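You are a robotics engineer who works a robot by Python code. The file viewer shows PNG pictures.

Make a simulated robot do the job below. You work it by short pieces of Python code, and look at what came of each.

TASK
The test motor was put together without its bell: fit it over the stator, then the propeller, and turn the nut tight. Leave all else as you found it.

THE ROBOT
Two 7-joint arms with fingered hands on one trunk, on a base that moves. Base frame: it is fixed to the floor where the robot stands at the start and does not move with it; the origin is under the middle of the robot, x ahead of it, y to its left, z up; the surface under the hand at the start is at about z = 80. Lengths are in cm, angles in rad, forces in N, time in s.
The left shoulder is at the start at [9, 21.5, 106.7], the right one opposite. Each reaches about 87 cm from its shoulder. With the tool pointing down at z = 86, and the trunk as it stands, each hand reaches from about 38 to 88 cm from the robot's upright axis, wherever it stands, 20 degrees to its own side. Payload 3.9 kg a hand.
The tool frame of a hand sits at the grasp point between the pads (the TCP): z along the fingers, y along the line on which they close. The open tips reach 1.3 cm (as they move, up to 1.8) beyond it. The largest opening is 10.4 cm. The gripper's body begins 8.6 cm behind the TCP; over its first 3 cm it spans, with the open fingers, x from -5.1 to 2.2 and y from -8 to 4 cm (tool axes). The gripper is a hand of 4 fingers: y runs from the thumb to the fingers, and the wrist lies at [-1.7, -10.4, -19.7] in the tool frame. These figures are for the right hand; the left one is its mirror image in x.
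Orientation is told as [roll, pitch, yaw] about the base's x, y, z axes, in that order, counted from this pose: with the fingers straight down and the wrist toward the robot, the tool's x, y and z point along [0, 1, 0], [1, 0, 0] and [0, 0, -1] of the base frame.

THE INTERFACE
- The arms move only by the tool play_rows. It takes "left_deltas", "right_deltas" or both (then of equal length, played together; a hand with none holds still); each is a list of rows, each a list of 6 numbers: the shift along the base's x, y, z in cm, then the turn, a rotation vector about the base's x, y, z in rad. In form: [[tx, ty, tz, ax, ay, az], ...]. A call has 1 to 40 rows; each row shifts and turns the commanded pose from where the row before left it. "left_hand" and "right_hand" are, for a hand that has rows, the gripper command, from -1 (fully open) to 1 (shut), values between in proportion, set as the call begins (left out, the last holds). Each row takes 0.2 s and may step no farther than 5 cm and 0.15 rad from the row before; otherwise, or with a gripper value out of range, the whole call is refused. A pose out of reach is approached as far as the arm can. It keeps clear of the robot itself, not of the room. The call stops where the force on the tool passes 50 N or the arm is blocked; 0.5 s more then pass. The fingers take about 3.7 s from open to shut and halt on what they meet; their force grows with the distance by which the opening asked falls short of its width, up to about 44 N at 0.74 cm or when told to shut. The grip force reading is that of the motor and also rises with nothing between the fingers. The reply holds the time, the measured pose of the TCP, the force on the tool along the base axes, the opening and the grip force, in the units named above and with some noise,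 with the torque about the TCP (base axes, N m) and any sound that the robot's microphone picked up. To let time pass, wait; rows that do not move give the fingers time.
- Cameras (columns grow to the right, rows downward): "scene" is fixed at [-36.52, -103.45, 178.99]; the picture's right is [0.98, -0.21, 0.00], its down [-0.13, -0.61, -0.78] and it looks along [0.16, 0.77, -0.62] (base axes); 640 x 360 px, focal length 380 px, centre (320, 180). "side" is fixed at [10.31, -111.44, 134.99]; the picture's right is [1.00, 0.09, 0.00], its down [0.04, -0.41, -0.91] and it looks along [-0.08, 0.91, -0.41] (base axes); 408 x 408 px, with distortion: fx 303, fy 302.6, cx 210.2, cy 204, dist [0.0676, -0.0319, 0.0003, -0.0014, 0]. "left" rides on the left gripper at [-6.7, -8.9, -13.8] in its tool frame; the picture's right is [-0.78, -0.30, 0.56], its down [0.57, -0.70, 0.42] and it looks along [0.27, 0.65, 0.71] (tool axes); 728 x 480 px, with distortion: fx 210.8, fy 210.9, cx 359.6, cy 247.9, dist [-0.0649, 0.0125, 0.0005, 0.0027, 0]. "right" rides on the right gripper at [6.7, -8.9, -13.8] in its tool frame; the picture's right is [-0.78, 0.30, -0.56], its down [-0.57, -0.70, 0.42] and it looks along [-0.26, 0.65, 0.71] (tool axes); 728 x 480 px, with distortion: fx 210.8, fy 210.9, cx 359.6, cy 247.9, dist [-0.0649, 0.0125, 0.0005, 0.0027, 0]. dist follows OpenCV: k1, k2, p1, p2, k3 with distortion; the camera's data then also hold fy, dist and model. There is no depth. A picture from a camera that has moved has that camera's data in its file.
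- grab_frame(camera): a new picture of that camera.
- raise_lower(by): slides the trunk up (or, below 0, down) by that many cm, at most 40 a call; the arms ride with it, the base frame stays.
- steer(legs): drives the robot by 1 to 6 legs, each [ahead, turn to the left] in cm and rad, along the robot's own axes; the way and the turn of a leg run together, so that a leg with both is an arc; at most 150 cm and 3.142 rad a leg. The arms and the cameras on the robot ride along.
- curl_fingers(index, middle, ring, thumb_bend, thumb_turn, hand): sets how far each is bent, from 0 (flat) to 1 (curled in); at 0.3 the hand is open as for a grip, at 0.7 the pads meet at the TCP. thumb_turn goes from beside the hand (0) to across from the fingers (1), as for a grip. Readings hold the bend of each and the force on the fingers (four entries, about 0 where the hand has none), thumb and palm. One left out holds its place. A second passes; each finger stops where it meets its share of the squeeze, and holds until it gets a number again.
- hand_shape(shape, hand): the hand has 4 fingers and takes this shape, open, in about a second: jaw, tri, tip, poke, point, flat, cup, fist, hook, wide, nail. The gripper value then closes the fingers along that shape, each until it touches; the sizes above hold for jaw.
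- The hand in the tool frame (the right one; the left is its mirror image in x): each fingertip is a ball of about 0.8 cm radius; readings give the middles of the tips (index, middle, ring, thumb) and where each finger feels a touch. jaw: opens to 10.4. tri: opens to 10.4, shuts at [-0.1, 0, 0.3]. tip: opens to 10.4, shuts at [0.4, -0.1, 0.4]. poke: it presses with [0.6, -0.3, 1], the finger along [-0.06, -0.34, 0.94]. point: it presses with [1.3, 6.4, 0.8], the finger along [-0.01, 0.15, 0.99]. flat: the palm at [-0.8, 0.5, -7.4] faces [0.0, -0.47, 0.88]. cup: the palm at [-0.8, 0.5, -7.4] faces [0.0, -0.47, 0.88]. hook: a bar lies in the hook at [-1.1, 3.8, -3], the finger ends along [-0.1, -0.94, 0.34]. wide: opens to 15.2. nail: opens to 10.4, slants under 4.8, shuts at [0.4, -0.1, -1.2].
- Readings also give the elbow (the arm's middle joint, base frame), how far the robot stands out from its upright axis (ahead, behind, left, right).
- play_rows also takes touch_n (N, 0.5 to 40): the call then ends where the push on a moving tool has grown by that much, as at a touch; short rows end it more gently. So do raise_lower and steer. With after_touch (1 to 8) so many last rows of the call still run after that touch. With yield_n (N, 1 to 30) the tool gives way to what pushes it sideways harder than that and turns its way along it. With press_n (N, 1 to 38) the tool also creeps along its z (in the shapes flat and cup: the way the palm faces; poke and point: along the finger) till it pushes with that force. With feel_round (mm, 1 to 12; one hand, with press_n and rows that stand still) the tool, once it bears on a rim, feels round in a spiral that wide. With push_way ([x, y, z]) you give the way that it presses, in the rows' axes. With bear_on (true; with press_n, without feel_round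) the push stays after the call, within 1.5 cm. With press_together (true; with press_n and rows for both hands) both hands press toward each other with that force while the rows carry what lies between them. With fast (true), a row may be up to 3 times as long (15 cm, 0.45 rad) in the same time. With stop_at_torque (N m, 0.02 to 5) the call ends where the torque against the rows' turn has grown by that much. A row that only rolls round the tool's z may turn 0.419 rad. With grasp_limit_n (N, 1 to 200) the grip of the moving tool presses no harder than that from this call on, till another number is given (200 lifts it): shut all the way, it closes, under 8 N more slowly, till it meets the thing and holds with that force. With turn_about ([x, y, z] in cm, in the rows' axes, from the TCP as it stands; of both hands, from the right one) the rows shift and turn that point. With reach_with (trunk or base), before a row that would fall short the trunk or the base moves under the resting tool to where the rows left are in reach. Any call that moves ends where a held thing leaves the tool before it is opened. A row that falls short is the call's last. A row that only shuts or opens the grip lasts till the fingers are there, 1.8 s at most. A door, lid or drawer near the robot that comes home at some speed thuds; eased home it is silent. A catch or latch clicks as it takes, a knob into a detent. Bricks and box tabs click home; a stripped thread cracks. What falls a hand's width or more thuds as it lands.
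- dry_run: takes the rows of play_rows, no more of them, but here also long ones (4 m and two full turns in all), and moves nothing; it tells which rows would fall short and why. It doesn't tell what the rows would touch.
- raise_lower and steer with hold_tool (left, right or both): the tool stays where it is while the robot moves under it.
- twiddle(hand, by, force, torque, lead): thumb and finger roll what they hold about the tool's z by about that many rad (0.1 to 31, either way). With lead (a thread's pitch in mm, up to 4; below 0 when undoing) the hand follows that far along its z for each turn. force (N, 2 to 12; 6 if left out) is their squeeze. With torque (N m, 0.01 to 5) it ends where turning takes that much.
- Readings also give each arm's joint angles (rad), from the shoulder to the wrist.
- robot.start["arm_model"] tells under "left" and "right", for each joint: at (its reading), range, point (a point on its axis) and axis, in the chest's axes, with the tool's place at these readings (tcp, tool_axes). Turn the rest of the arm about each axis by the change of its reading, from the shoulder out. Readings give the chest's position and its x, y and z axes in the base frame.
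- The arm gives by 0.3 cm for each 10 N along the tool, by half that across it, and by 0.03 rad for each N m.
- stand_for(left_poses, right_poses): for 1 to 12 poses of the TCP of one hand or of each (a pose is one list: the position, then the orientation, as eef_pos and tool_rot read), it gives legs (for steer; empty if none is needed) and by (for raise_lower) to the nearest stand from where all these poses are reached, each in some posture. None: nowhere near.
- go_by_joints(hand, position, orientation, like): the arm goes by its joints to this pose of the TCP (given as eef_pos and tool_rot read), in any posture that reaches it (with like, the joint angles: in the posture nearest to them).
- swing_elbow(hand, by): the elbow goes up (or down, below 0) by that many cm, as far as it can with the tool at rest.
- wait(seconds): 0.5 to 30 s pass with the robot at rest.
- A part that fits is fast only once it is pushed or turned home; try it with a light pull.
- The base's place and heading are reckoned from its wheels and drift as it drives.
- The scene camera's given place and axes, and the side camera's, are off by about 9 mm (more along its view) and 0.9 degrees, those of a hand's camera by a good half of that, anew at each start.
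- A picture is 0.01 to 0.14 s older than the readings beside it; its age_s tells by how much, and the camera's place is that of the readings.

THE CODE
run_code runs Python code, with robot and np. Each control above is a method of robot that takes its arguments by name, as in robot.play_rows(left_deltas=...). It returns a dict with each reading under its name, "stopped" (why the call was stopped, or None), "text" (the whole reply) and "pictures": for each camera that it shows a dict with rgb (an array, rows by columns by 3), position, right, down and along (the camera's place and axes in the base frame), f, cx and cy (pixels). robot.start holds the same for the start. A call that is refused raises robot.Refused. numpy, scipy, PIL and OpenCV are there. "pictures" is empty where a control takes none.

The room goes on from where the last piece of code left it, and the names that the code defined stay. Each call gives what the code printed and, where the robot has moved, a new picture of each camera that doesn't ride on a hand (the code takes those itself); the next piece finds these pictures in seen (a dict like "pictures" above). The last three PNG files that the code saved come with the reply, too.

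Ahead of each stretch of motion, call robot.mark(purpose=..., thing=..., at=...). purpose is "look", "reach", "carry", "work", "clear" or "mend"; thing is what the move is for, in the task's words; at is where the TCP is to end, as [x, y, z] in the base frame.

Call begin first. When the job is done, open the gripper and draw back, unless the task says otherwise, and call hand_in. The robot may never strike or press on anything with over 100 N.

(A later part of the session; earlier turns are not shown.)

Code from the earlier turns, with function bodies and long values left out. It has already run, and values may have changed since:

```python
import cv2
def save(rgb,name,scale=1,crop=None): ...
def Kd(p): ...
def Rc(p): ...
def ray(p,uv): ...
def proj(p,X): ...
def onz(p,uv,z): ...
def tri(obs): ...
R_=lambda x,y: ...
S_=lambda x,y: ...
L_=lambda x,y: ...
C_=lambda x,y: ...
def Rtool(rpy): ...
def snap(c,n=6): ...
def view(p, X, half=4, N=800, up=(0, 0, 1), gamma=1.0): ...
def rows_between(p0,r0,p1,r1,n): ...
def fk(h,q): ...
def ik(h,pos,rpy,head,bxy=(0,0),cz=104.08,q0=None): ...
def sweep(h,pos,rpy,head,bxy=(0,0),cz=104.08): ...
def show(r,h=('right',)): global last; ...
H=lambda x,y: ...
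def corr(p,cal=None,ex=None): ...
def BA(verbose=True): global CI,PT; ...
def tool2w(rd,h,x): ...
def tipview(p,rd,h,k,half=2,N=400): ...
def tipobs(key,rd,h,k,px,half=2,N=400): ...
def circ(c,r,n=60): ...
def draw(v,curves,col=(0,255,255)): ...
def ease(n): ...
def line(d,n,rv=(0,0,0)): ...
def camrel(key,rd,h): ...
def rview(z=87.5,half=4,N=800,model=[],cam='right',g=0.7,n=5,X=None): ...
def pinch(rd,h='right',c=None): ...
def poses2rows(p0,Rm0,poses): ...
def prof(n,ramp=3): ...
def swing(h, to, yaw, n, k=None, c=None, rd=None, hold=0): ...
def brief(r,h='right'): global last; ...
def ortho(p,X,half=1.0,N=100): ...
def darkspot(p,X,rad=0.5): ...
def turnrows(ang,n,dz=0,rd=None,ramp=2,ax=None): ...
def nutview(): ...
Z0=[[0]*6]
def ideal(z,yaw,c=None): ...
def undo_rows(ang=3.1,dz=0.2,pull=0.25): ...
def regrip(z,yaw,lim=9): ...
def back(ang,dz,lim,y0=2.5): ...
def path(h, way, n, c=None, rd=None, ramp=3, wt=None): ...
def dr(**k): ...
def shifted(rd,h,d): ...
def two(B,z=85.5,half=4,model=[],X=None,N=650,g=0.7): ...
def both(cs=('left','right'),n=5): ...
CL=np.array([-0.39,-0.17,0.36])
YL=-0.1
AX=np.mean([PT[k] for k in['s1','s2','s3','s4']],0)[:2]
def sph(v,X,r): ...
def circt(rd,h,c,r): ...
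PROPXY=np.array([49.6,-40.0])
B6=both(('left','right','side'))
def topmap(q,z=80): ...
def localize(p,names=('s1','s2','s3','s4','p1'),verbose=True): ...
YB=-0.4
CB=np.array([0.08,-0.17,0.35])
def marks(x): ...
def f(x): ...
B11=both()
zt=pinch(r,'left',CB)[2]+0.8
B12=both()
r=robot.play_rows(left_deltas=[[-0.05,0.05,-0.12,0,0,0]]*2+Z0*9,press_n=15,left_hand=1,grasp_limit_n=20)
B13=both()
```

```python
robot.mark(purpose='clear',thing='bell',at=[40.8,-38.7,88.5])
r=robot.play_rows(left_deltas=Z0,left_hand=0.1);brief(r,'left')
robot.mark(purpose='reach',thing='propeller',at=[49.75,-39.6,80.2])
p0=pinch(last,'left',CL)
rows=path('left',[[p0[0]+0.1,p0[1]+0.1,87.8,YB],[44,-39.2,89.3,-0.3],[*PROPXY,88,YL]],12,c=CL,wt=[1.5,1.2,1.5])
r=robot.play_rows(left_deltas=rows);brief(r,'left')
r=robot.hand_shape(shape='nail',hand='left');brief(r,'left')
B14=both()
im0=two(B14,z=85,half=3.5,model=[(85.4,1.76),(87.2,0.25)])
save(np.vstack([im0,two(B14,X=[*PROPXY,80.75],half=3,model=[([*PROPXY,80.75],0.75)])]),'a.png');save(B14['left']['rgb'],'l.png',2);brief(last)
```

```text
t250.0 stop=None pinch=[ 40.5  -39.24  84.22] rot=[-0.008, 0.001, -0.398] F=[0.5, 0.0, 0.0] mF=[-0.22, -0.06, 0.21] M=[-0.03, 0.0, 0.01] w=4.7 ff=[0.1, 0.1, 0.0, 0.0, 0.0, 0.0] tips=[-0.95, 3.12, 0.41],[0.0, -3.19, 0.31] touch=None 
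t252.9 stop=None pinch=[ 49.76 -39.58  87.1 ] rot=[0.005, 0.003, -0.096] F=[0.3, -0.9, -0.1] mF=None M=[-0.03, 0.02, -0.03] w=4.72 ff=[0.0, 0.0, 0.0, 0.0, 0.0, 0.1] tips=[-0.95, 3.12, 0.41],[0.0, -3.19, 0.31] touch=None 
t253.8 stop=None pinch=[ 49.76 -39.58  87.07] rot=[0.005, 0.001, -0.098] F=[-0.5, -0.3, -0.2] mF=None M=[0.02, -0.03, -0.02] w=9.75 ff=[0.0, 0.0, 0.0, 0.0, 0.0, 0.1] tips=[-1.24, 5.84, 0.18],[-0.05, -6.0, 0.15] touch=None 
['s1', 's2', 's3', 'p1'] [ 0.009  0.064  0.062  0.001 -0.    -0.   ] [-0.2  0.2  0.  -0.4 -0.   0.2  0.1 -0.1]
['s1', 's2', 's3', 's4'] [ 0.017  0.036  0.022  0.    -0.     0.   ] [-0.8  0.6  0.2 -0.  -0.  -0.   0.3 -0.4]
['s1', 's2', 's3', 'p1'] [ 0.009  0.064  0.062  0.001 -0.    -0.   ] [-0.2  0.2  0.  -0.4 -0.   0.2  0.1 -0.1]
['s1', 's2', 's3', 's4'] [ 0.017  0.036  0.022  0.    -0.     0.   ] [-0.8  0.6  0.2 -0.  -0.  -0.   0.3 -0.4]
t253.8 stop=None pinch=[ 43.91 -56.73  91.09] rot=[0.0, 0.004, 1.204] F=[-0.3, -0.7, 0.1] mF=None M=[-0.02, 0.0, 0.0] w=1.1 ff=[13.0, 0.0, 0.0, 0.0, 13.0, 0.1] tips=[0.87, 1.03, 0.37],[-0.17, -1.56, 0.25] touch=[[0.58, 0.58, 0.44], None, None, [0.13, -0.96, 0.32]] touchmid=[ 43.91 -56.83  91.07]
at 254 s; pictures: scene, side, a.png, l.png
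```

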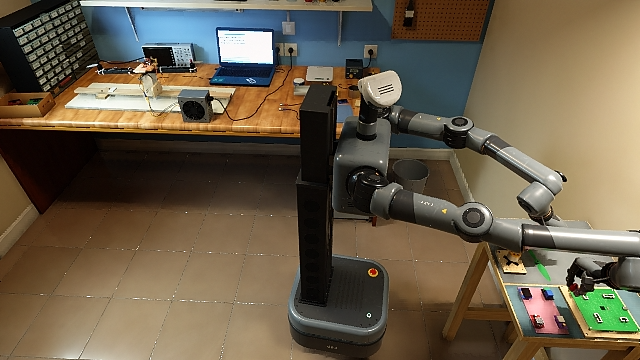

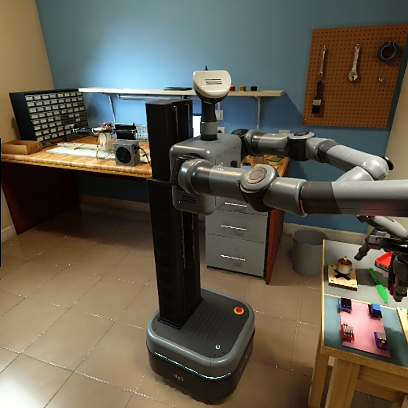

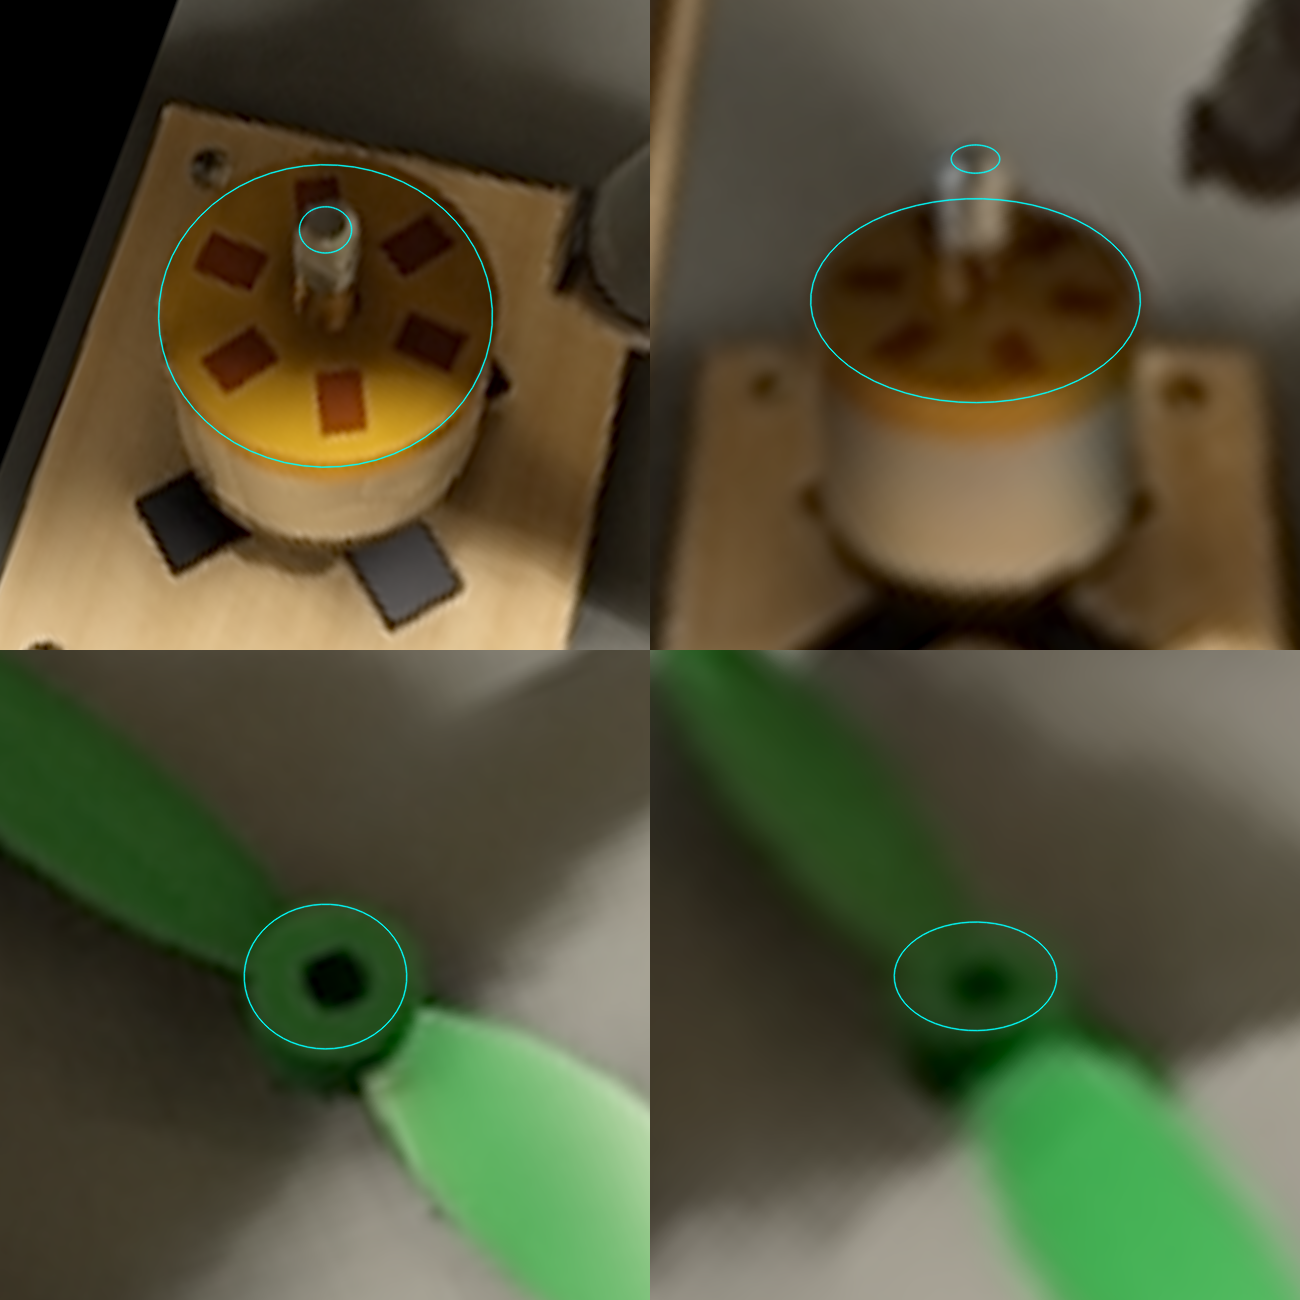

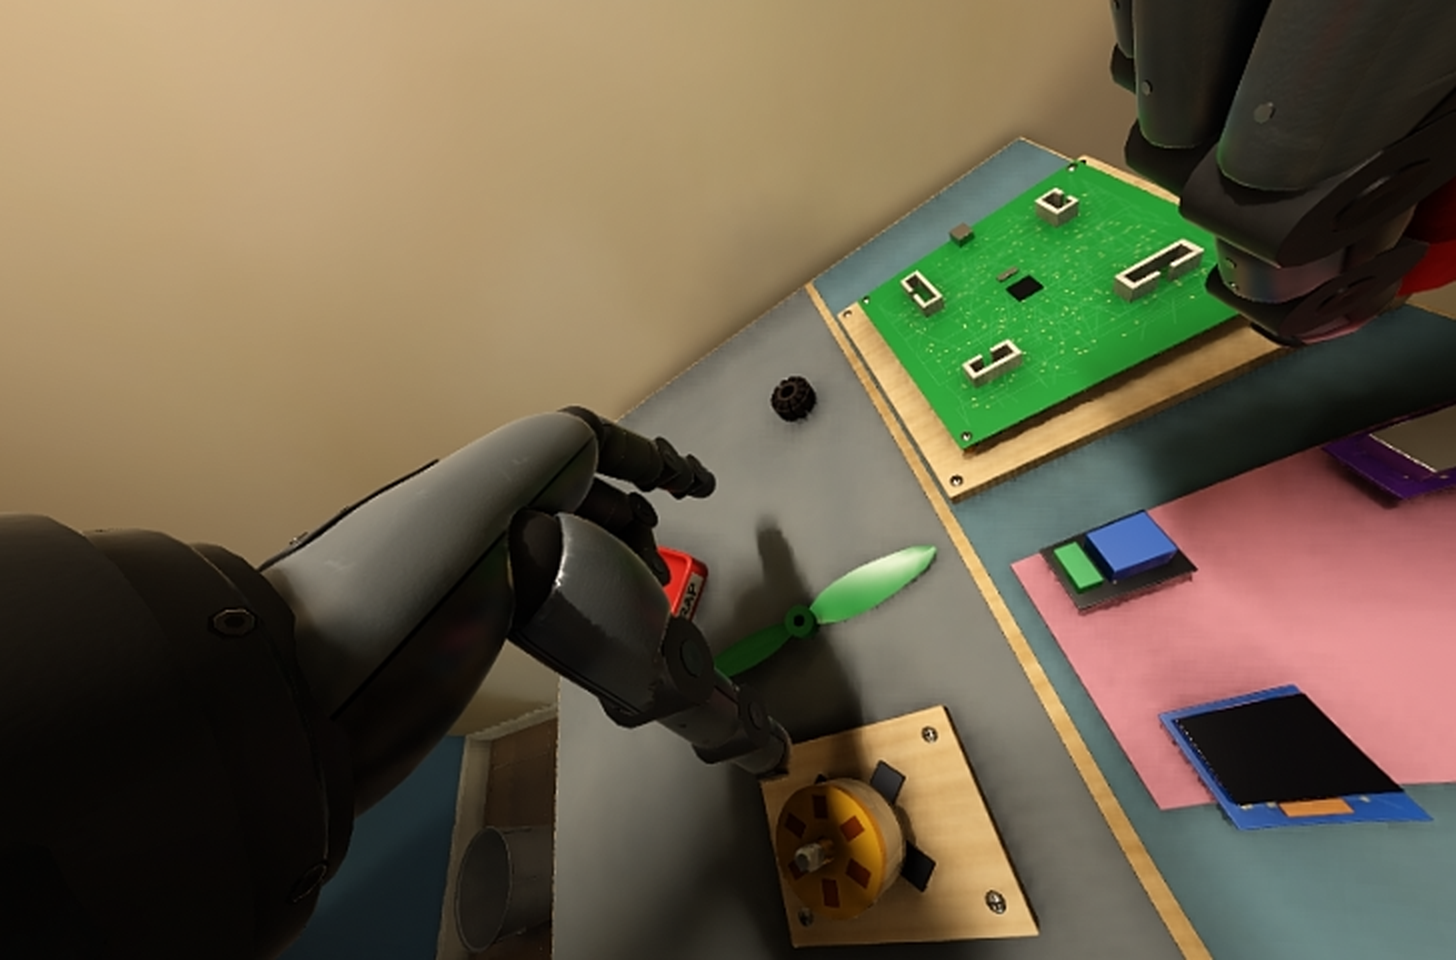

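```python
PH,res=tri([(B14['left']['v'],(335,329)),(B14['right']['v'],(332,334))]);print(PH,res)
rows=path('left',[[PH[0],PH[1],82.0,YL]],12,c=CL,ramp=5)
r=robot.play_rows(left_deltas=rows,left_hand=0.48,touch_n=4);brief(r,'left');print(r['left_fingertips'])
def tipsw(rd,h='left'):return [tool2w(rd,h,rd[h+'_fingertips'][k]) for k in(0,3)]
print(tipsw(r),np.mean(tipsw(r),0))
B15=both()
two(B15,X=[*PH[:2],82],half=4)
save(np.hstack([draw(B15[c]['v'],[sph(B15[c]['v'],t,0.68) for t in tipsw(r)]+[circ(PH,0.8)]) for c in B15]),'a.png')
```

```text
[ 49.63 -40.08  80.69] [array([-0.7,  0.7]), array([ 0.9, -0.4])]
t256.8 stop=None pinch=[ 49.82 -40.25  82.04] rot=[-0.001, 0.003, -0.098] F=[-0.1, -0.6, 0.3] mF=None M=[0.02, 0.02, 0.05] w=2.73 ff=[0.1, 0.0, 0.0, 0.1, 0.1, 0.0] tips=[-0.91, 1.95, -1.16],[-0.1, -2.1, -1.32] touch=None 
[[-0.91, 1.95, -1.16], [1.09, -0.38, -4.57], [3.01, -0.65, -5.38], [-0.1, -2.1, -1.32]]
[array([ 51.815, -40.966,  83.555]), array([ 47.864, -39.763,  83.726])] [ 49.84  -40.364  83.641]
['s3', 's4', 'p1'] [ 0.003 -0.132  0.121 -0.001 -0.    -0.001] [-0.2  0.   0.1  0.   0.2 -0.2]
['s1', 's2', 's3', 's4'] [ 0.005  0.029  0.03   0.001 -0.    -0.   ] [ 0.6  0.3 -0.2 -0.  -0.1 -0.   0.1 -0.4]
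at 257 s; pictures: scene, side, a.png
```

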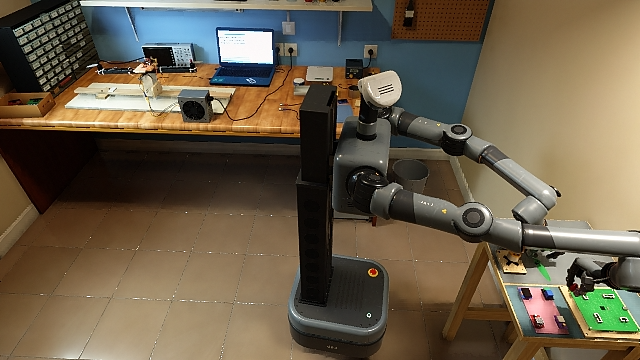

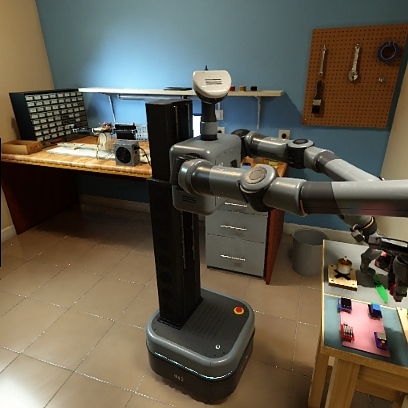

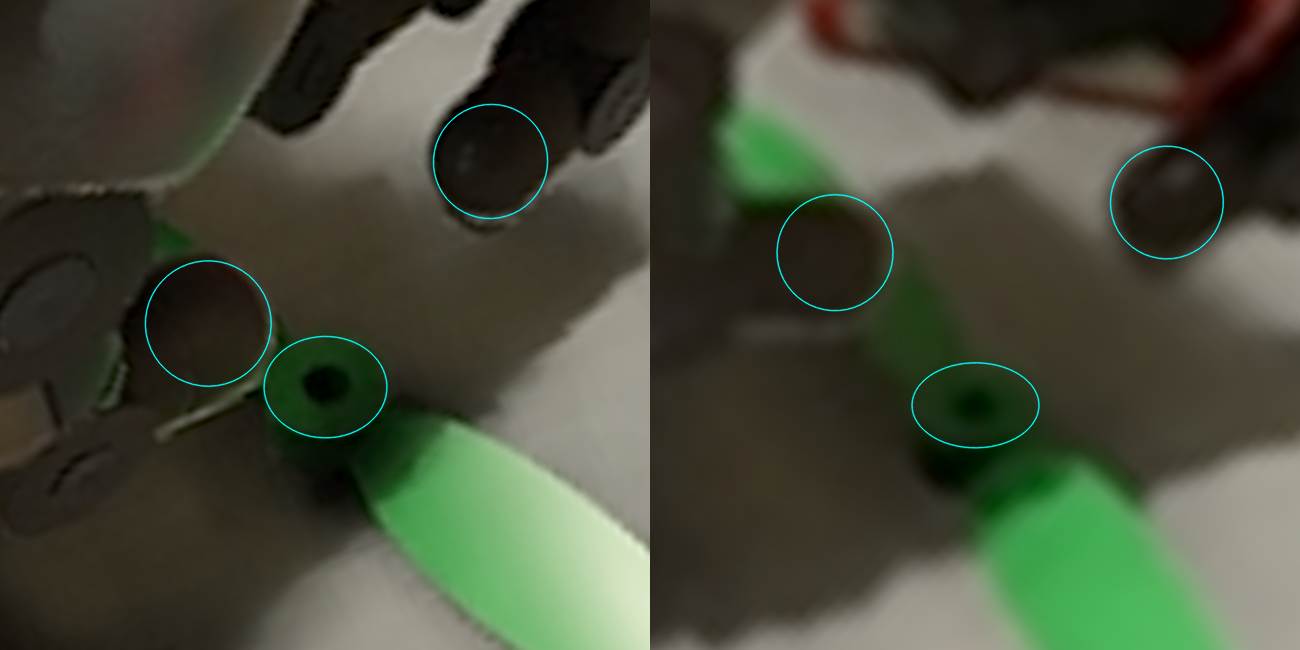

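```python
r=robot.play_rows(left_deltas=line([-0.16,0.2,-2.3],5),touch_n=3.5);brief(r,'left')
print(tipsw(r),np.mean(tipsw(r),0))
B15=both()
two(B15,X=[*PH[:2],81],half=3.5)
save(np.hstack([draw(B15[c]['v'],[sph(B15[c]['v'],t,0.68) for t in tipsw(r)]+[circ(PH,0.8)]) for c in B15]),'a.png')
```

```text
t258.2 stop=None pinch=[ 49.5  -39.86  79.59] rot=[-0.001, 0.003, -0.098] F=[-0.7, 0.2, -0.5] mF=None M=[0.02, -0.03, 0.0] w=2.73 ff=[0.0, 0.0, 0.1, 0.0, 0.0, 0.0] tips=[-0.91, 1.95, -1.16],[-0.1, -2.1, -1.32] touch=None 
[array([ 51.495, -40.576,  81.105]), array([ 47.544, -39.373,  81.276])] [ 49.52  -39.974  81.191]
['s3', 's4', 'p1'] [-0.028  0.088  0.165 -0.    -0.    -0.   ] [-0.1  0.2  0.1 -0.1  0.  -0.1]
['s1', 's2', 's3', 's4'] [ 0.024  0.041  0.028  0.001 -0.    -0.   ] [ 0.3  0.3  0.  -0.  -0.3 -0.   0.1 -0.4]
at 258 s; pictures: scene, side, a.png
```

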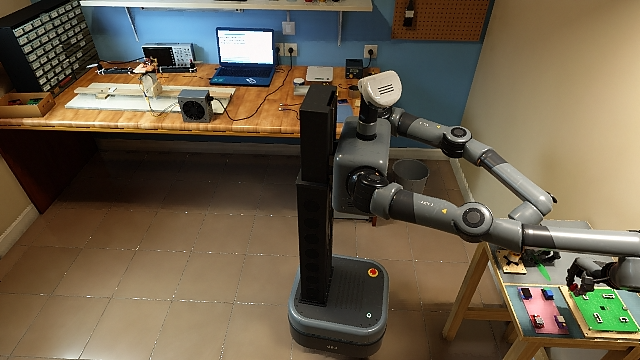

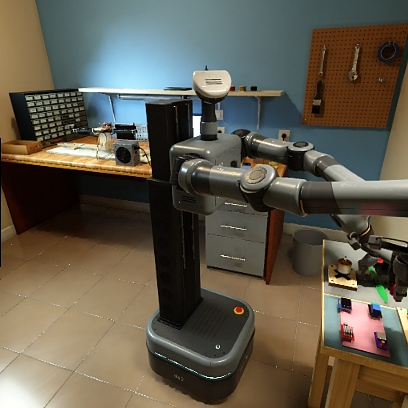

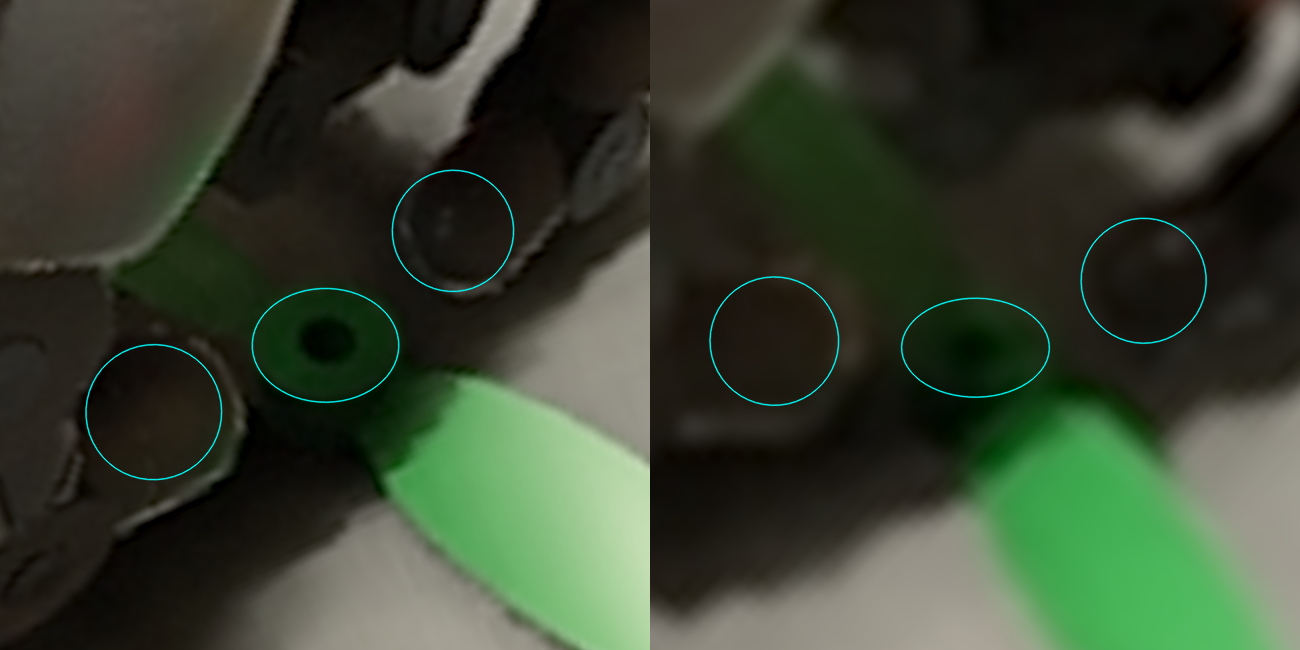

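```python
r=robot.play_rows(left_deltas=[[0.02,-0.06,-0.1,0,0,0]]+Z0*4,press_n=3);brief(r,'left')
print(tipsw(r),np.mean(tipsw(r),0))
B15=both()
two(B15,X=[*PH[:2],81],half=3.5,g=0.55)
save(np.hstack([draw(B15[c]['v'],[sph(B15[c]['v'],t,0.68) for t in tipsw(r)]+[circ(PH,0.8)]) for c in B15]),'a.png')
```

```text
t259.3 stop=None pinch=[ 49.56 -40.16  79.22] rot=[-0.003, 0.001, -0.098] F=[0.6, 0.1, 2.7] mF=[0.13, -0.29, 0.53] M=[0.01, 0.0, -0.02] w=2.74 ff=[1.2, 0.0, 0.0, 0.1, 1.0, 0.0] tips=[-0.91, 1.95, -1.16],[-0.1, -2.1, -1.32] touch=[[-0.98, 1.93, -0.44], None, None, [-0.45, -1.73, -0.47]] touchmid=[ 49.73 -40.5   80.04] 
[array([ 51.553, -40.873,  80.741]), array([ 47.602, -39.67 ,  80.902])] [ 49.578 -40.272  80.822]
['s3', 's4', 'p1'] [-0.067 -0.029  0.15  -0.001 -0.     0.   ] [-0.1  0.1  0.1  0.1  0.  -0.2]
['s1', 's2', 's3', 's4'] [ 0.006  0.016  0.044  0.001 -0.    -0.   ] [ 0.7  0.1 -0.4  0.  -0.1  0.   0.2 -0.3]
at 259 s; pictures: scene, side, a.png
```

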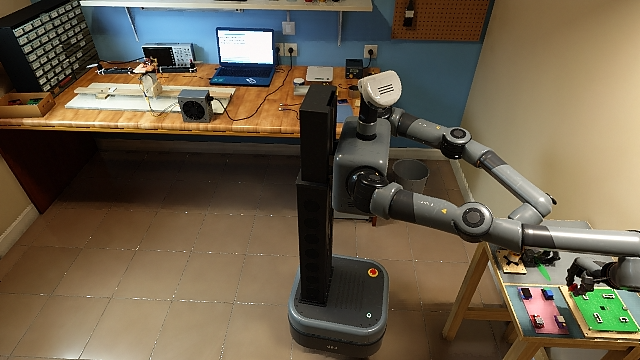

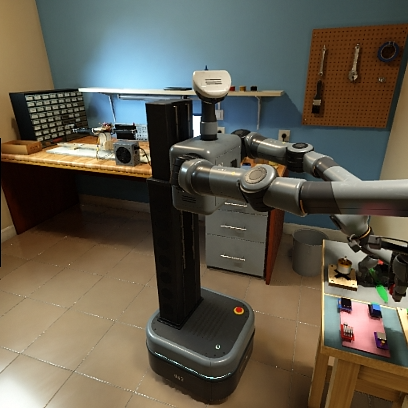

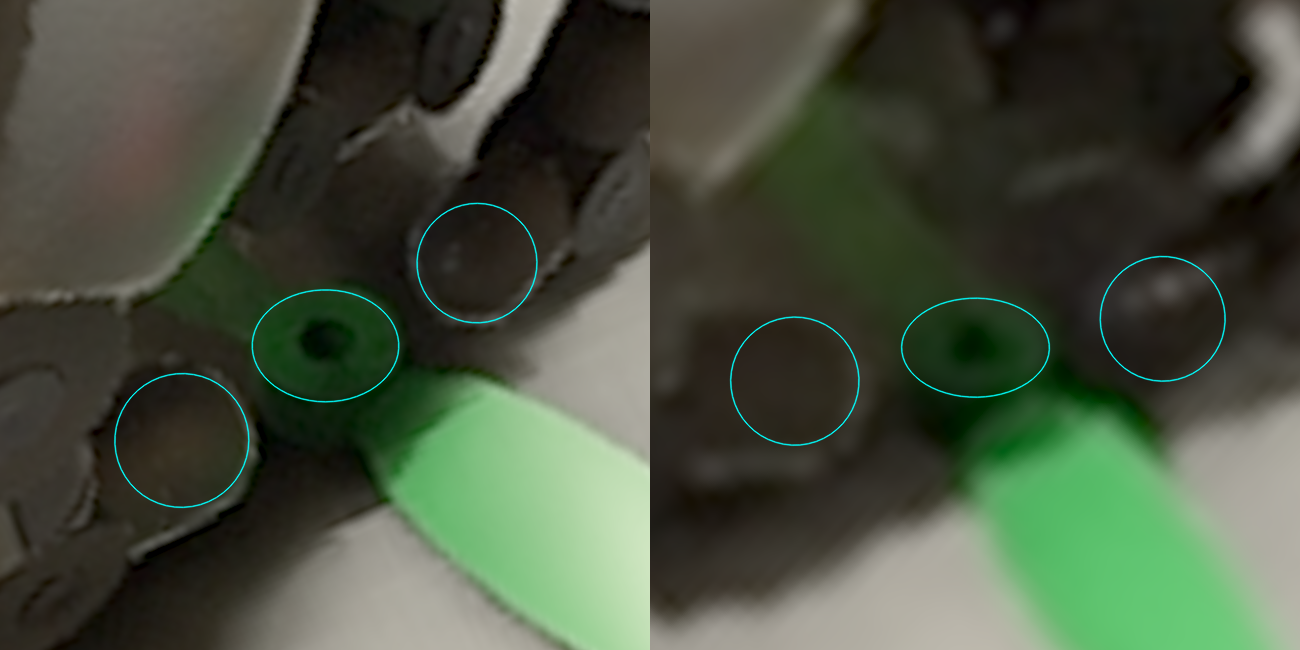

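```python
r=robot.play_rows(left_deltas=Z0*6,left_hand=1,grasp_limit_n=5,press_n=3);brief(r,'left')
print(tipsw(r),np.mean(tipsw(r),0))
B16=both()
two(B16,X=[*PH[:2],81],half=3.5,g=0.55)
save(np.hstack([draw(B16[c]['v'],[circ(PH,0.8)]) for c in B16]),'a.png');save(B16['left']['rgb'],'l.png',2)
```

```text
t261.6 stop=None pinch=[ 49.58 -40.2   79.22] rot=[-0.003, 0.001, -0.098] F=[-0.4, -0.6, 3.1] mF=[0.69, -0.35, 3.56] M=[0.01, 0.0, 0.05] w=1.06 ff=[5.6, 0.0, 0.1, 0.1, 5.2, 0.0] tips=[-0.78, 0.97, -1.15],[0.0, -1.63, -1.4] touch=[[-0.64, 0.65, -0.85], None, None, [-0.37, -1.04, -1.1]] touchmid=[ 49.48 -40.3   80.56] 
[array([ 50.611, -40.688,  80.731]), array([ 48.1  , -39.656,  80.982])] [ 49.355 -40.172  80.856]
['s3', 's4', 'p1'] [-0.056 -0.02   0.136 -0.001 -0.    -0.   ] [-0.1  0.2  0.2 -0.  -0.  -0.3]
['s1', 's2', 's3', 's4'] [ 0.005  0.015  0.051  0.001 -0.    -0.001] [ 0.7  0.1 -0.4 -0.  -0.1  0.   0.4 -0.2]
at 262 s; pictures: scene, side, a.png, l.png
```

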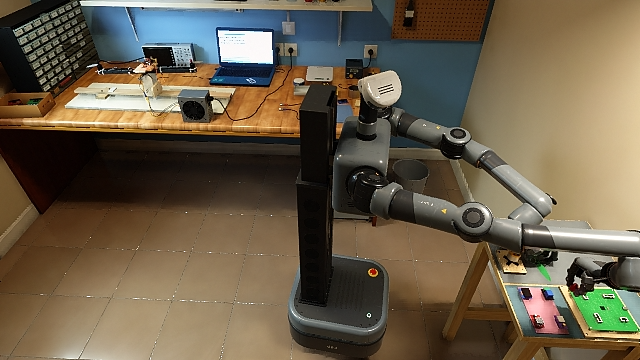

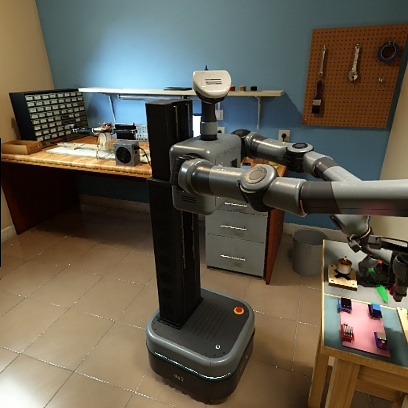

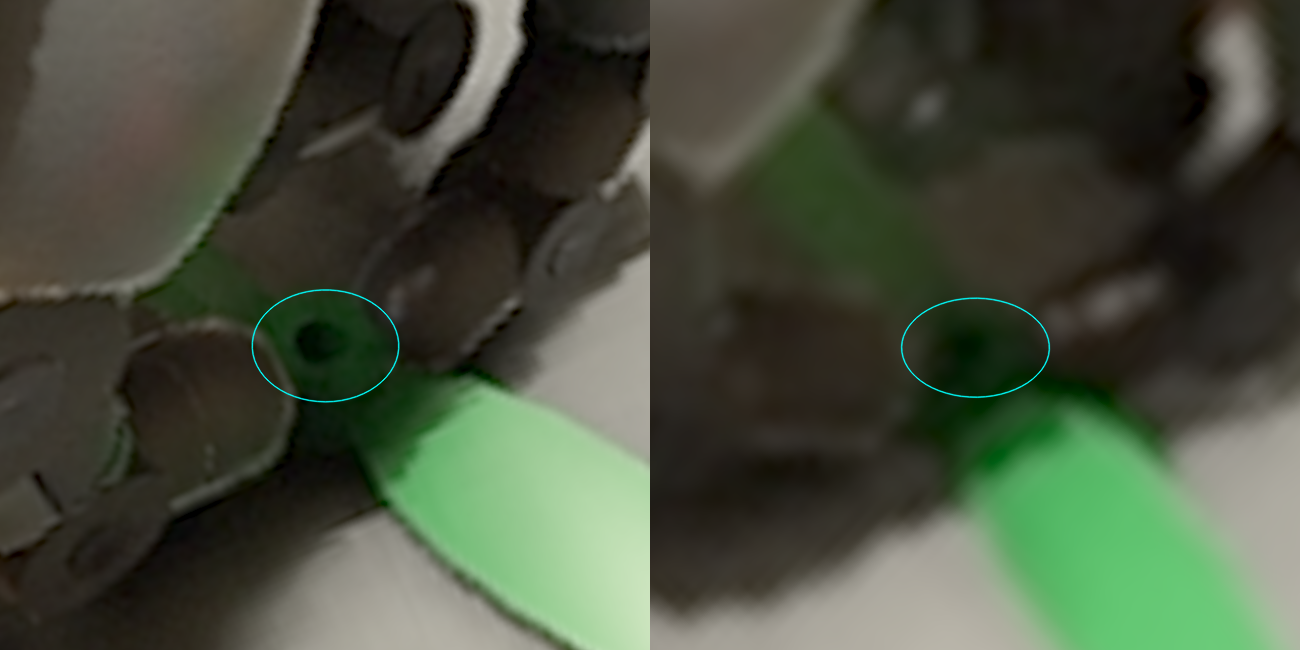

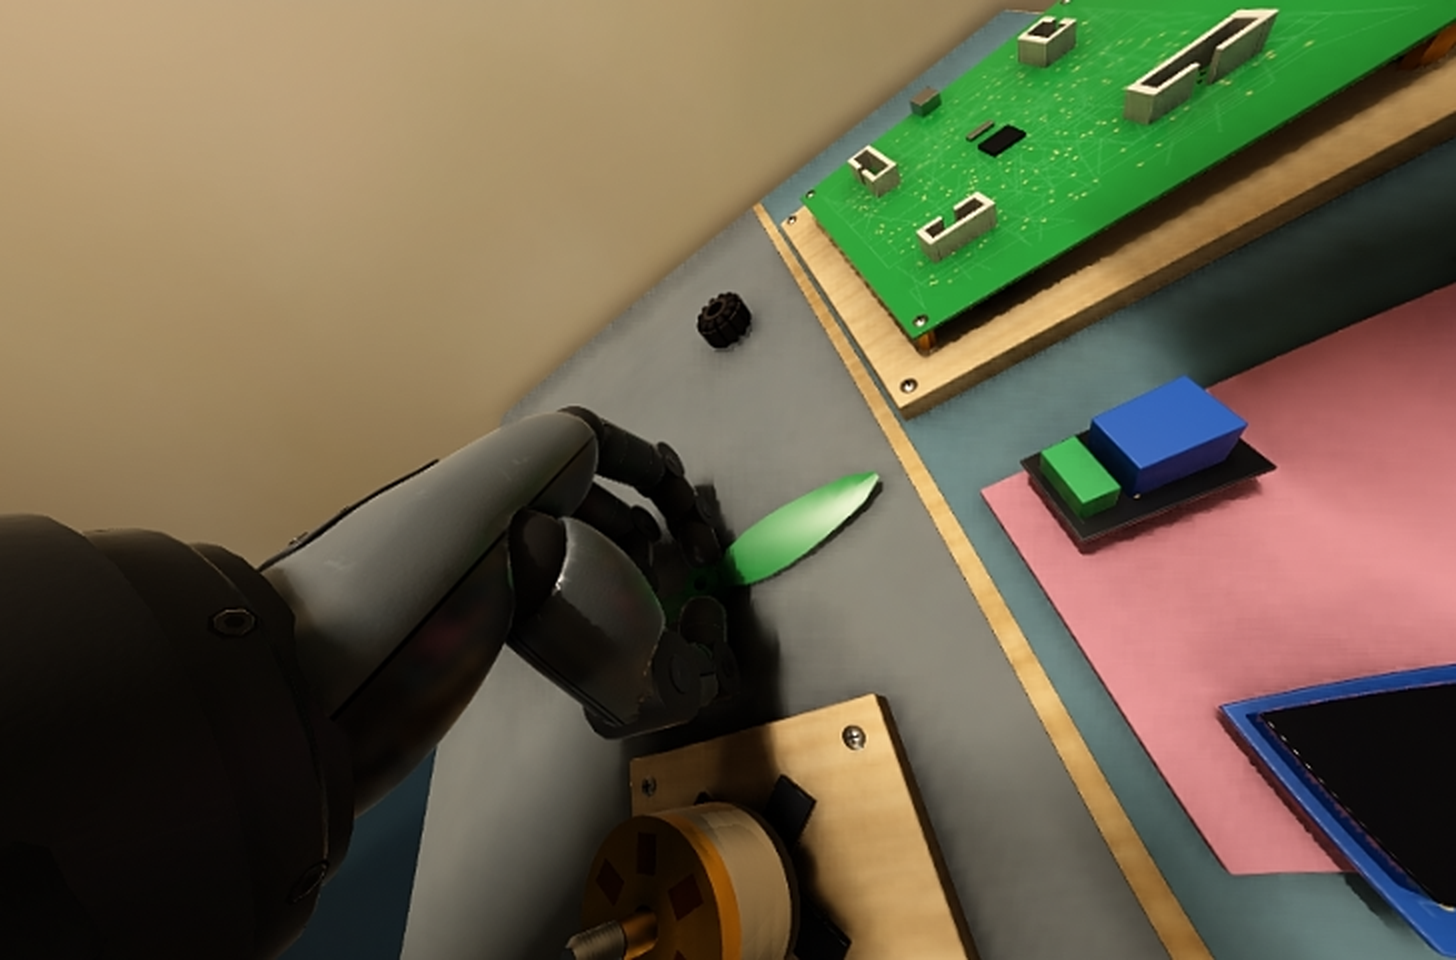

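```python
robot.mark(purpose='carry',thing='propeller',at=[41.0,-38.1,85.1])
r=robot.play_rows(left_deltas=[[0,0,0.4,0,0,0],[0,0,0.8,0,0,0],[0,0,0.8,0,0,0],[0,0,0.5,0,0,0]]);brief(r,'left')
B17=both()
CP=np.array([-0.28,-0.15,-1.0])
save(two(B17,X=pinch(r,'left',CP),half=3.5,g=0.55),'a.png');save(B17['left']['rgb'],'l.png',2)
```

```text
t262.8 stop=None pinch=[ 49.58 -40.1   81.69] rot=[-0.001, 0.003, -0.098] F=[-0.3, 0.4, -0.1] mF=None M=[-0.01, 0.01, 0.02] w=1.1 ff=[3.6, 0.0, 0.1, 0.1, 3.6, 0.0] tips=[-0.83, 1.07, -1.17],[0.0, -1.63, -1.4] touch=[[-0.51, 0.55, -1.15], None, None, [-0.34, -1.04, -1.35]] touchmid=[ 49.44 -40.12  83.3 ] 
['s3', 's4', 'p1'] [-0.04   0.07   0.059  0.     0.    -0.002] [-0.1  0.2 -0.  -0.1  0.1 -0.1]
['s1', 's2', 's3', 's4'] [ 0.015  0.035  0.033  0.001 -0.    -0.   ] [ 0.7  0.2 -0.1 -0.  -0.2 -0.   0.1 -0.2]
at 263 s; pictures: scene, side, a.png, l.png
```

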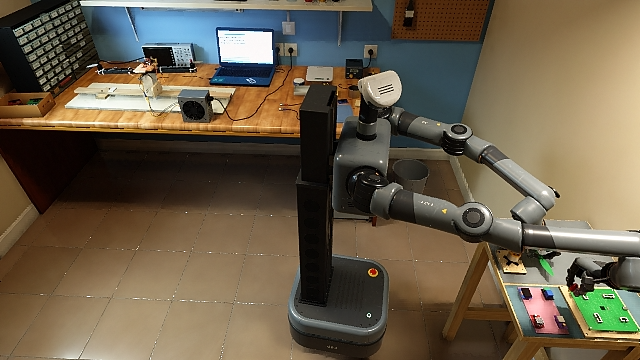

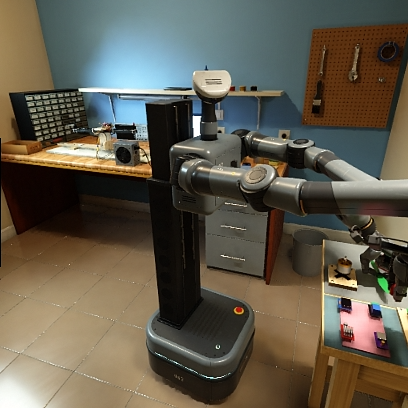

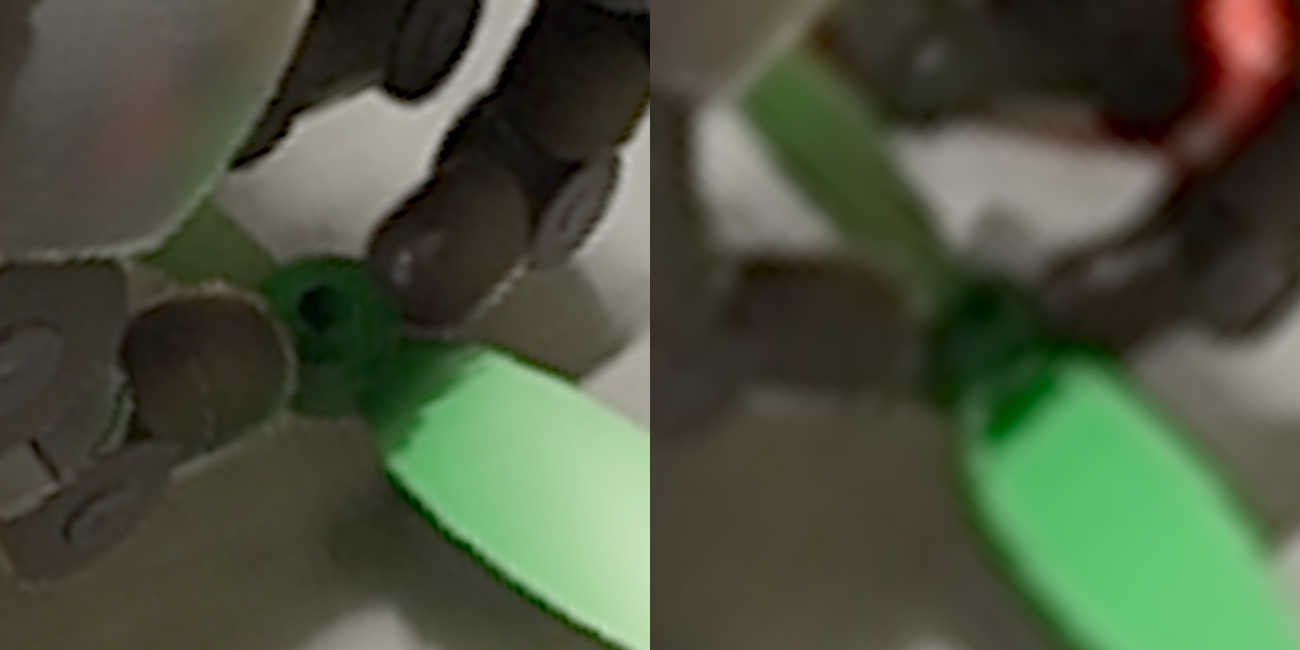

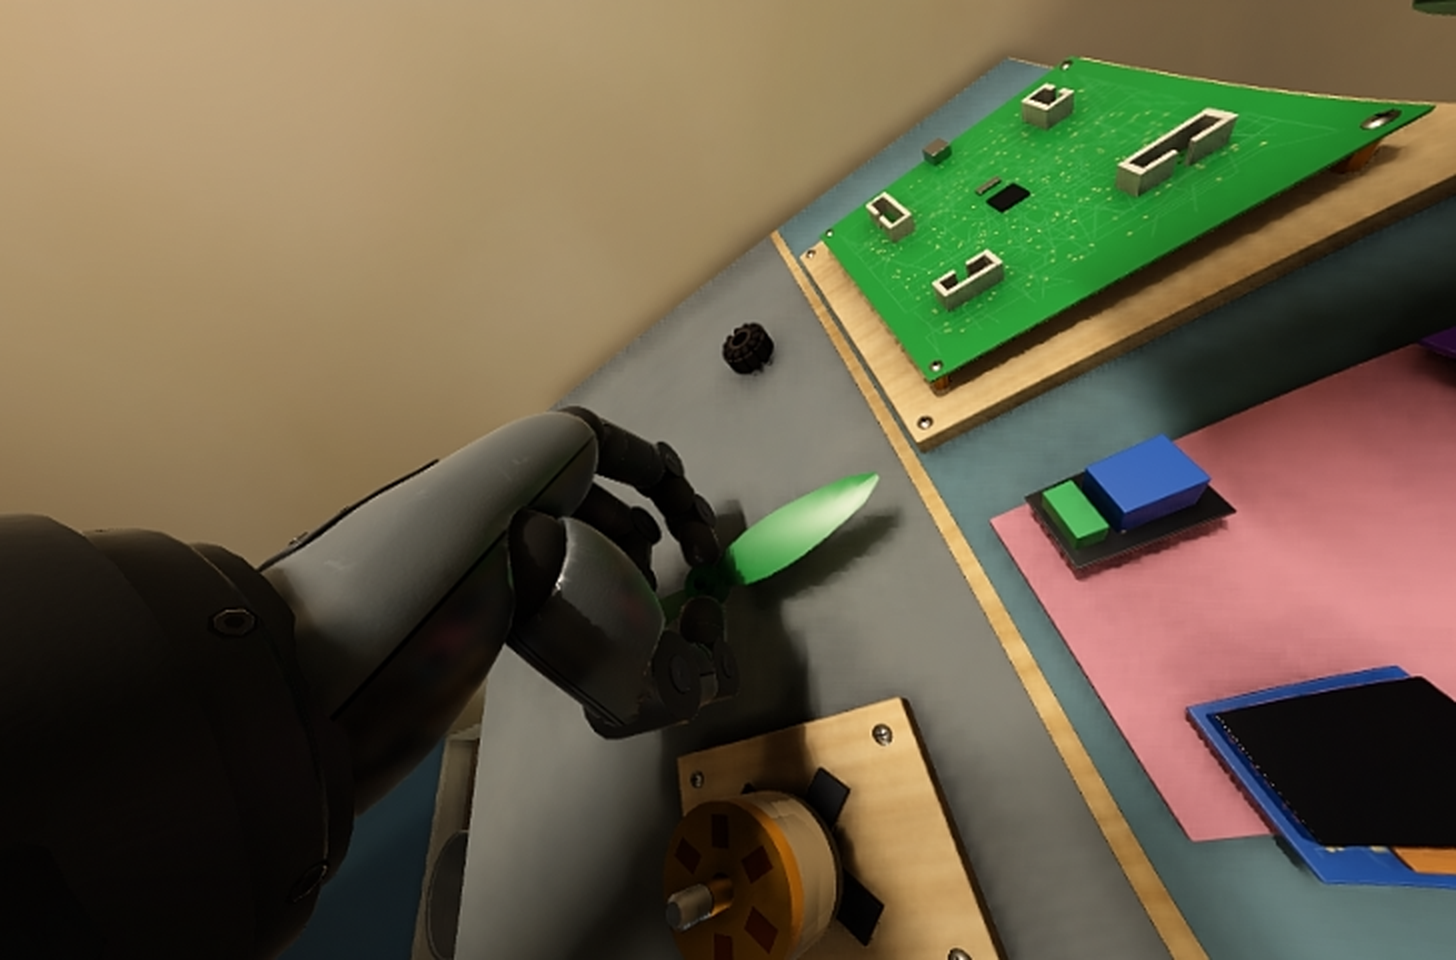

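```python
hole,res=tri([(B17['left']['v'],(320,307)),(B17['right']['v'],(328,308))]);print(hole,res)
CP=Rtool(last['left_tool_rot']).T@(hole-last['left_eef_pos']);print(CP)
rows=path('left',[[48.8,-39.95,87.8,YL],[45.5,-39.2,89.7,YL],[41.1,-38.4,89.7,YL],[*AX,89.2,YL],[*AX,88.5,YL]],17,c=CP,wt=[2,1.6,2,0.9,1])
r=robot.play_rows(left_deltas=rows);brief(r,'left');print(pinch(r,'left',CP))
def propcheck():
    B=both(n=8);z=pinch(last,'left',CP)[2]
    save(two(B,z=87.3,half=2.5,g=0.55,model=[(z,0.8),(z,0.28),(87.2,0.25),(85.45,1.76)]),'a.png');return B
B18=propcheck()
```

```text
[ 49.69 -39.82  83.11] [array([ 0.1, -0.3]), array([-0.2,  0.2])]
[-0.104 -0.023 -1.06 ]
t266.5 stop=None pinch=[ 40.58 -38.53  86.98] rot=[-0.002, 0.006, -0.106] F=[0.4, 0.2, -0.8] mF=None M=[0.02, 0.02, -0.01] w=1.13 ff=[3.7, 0.0, 0.1, 0.0, 3.7, 0.1] tips=[-0.83, 1.07, -1.17],[-0.08, -1.61, -1.36] touch=[[-0.53, 0.48, -1.1], None, None, [-0.39, -0.95, -1.38]] touchmid=[ 40.45 -38.58  88.58] 
[ 40.692 -38.249  88.4  ]
['s2', 's3', 'p1'] [ 0.048 -0.015  0.138 -0.    -0.001 -0.001] [-0.1 -0.1 -0.   0.2  0.1 -0.3]
['s1', 's2', 's3'] [ 0.024  0.036  0.029  0.001 -0.    -0.   ] [ 0.4 -0.   0.   0.  -0.3 -0.1]
at 267 s; pictures: scene, side, a.png
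```

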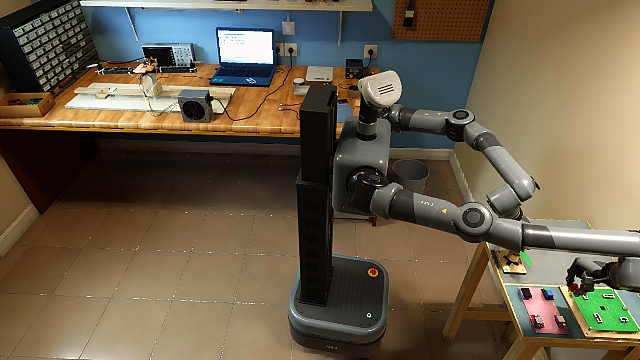

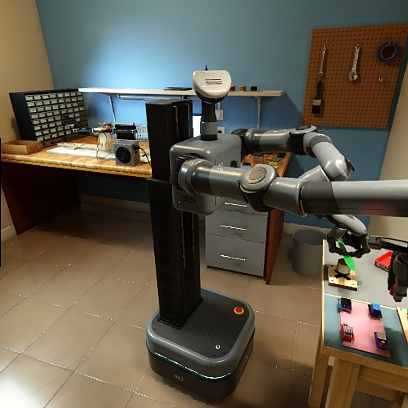

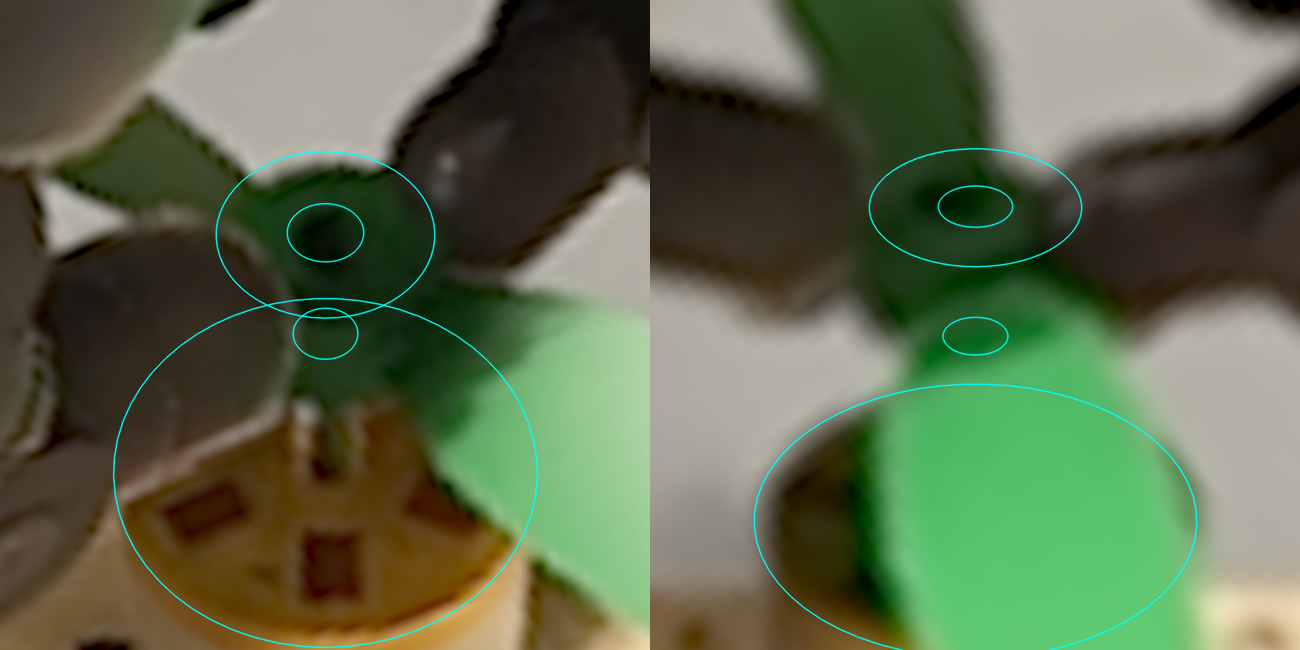

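```python
out=[]
for B in(B16,B17,B18):
    q=dict(B18['left']['q']);q['img']=B['left']['img']
    v=view(q,[*(AX+[-0.21,-0.11]),88.56],2.2,500,gamma=0.45)
    out.append(draw(v,[circ([*(AX+[-0.21,-0.11]),z],rr) for z,rr in[(88.56,0.8),(88.56,0.28),(87.84,0.8)]]))
out2=[]
for B in(B16,B17,B18):
    q=dict(B18['left']['q']);q['img']=B['left']['img']
    v=view(q,[40,-42,88.3],5,500,gamma=0.6);im=v['rgb'].copy()
    for k in range(50,500,50):cv2.line(im,(k,0),(k,499),(90,90,255),1);cv2.line(im,(0,k),(499,k),(90,90,255),1)
    out2.append(im)
save(np.vstack([np.hstack(out),np.hstack(out2)]),'b.png')
```

```text
at 267 s; pictures: b.png
```

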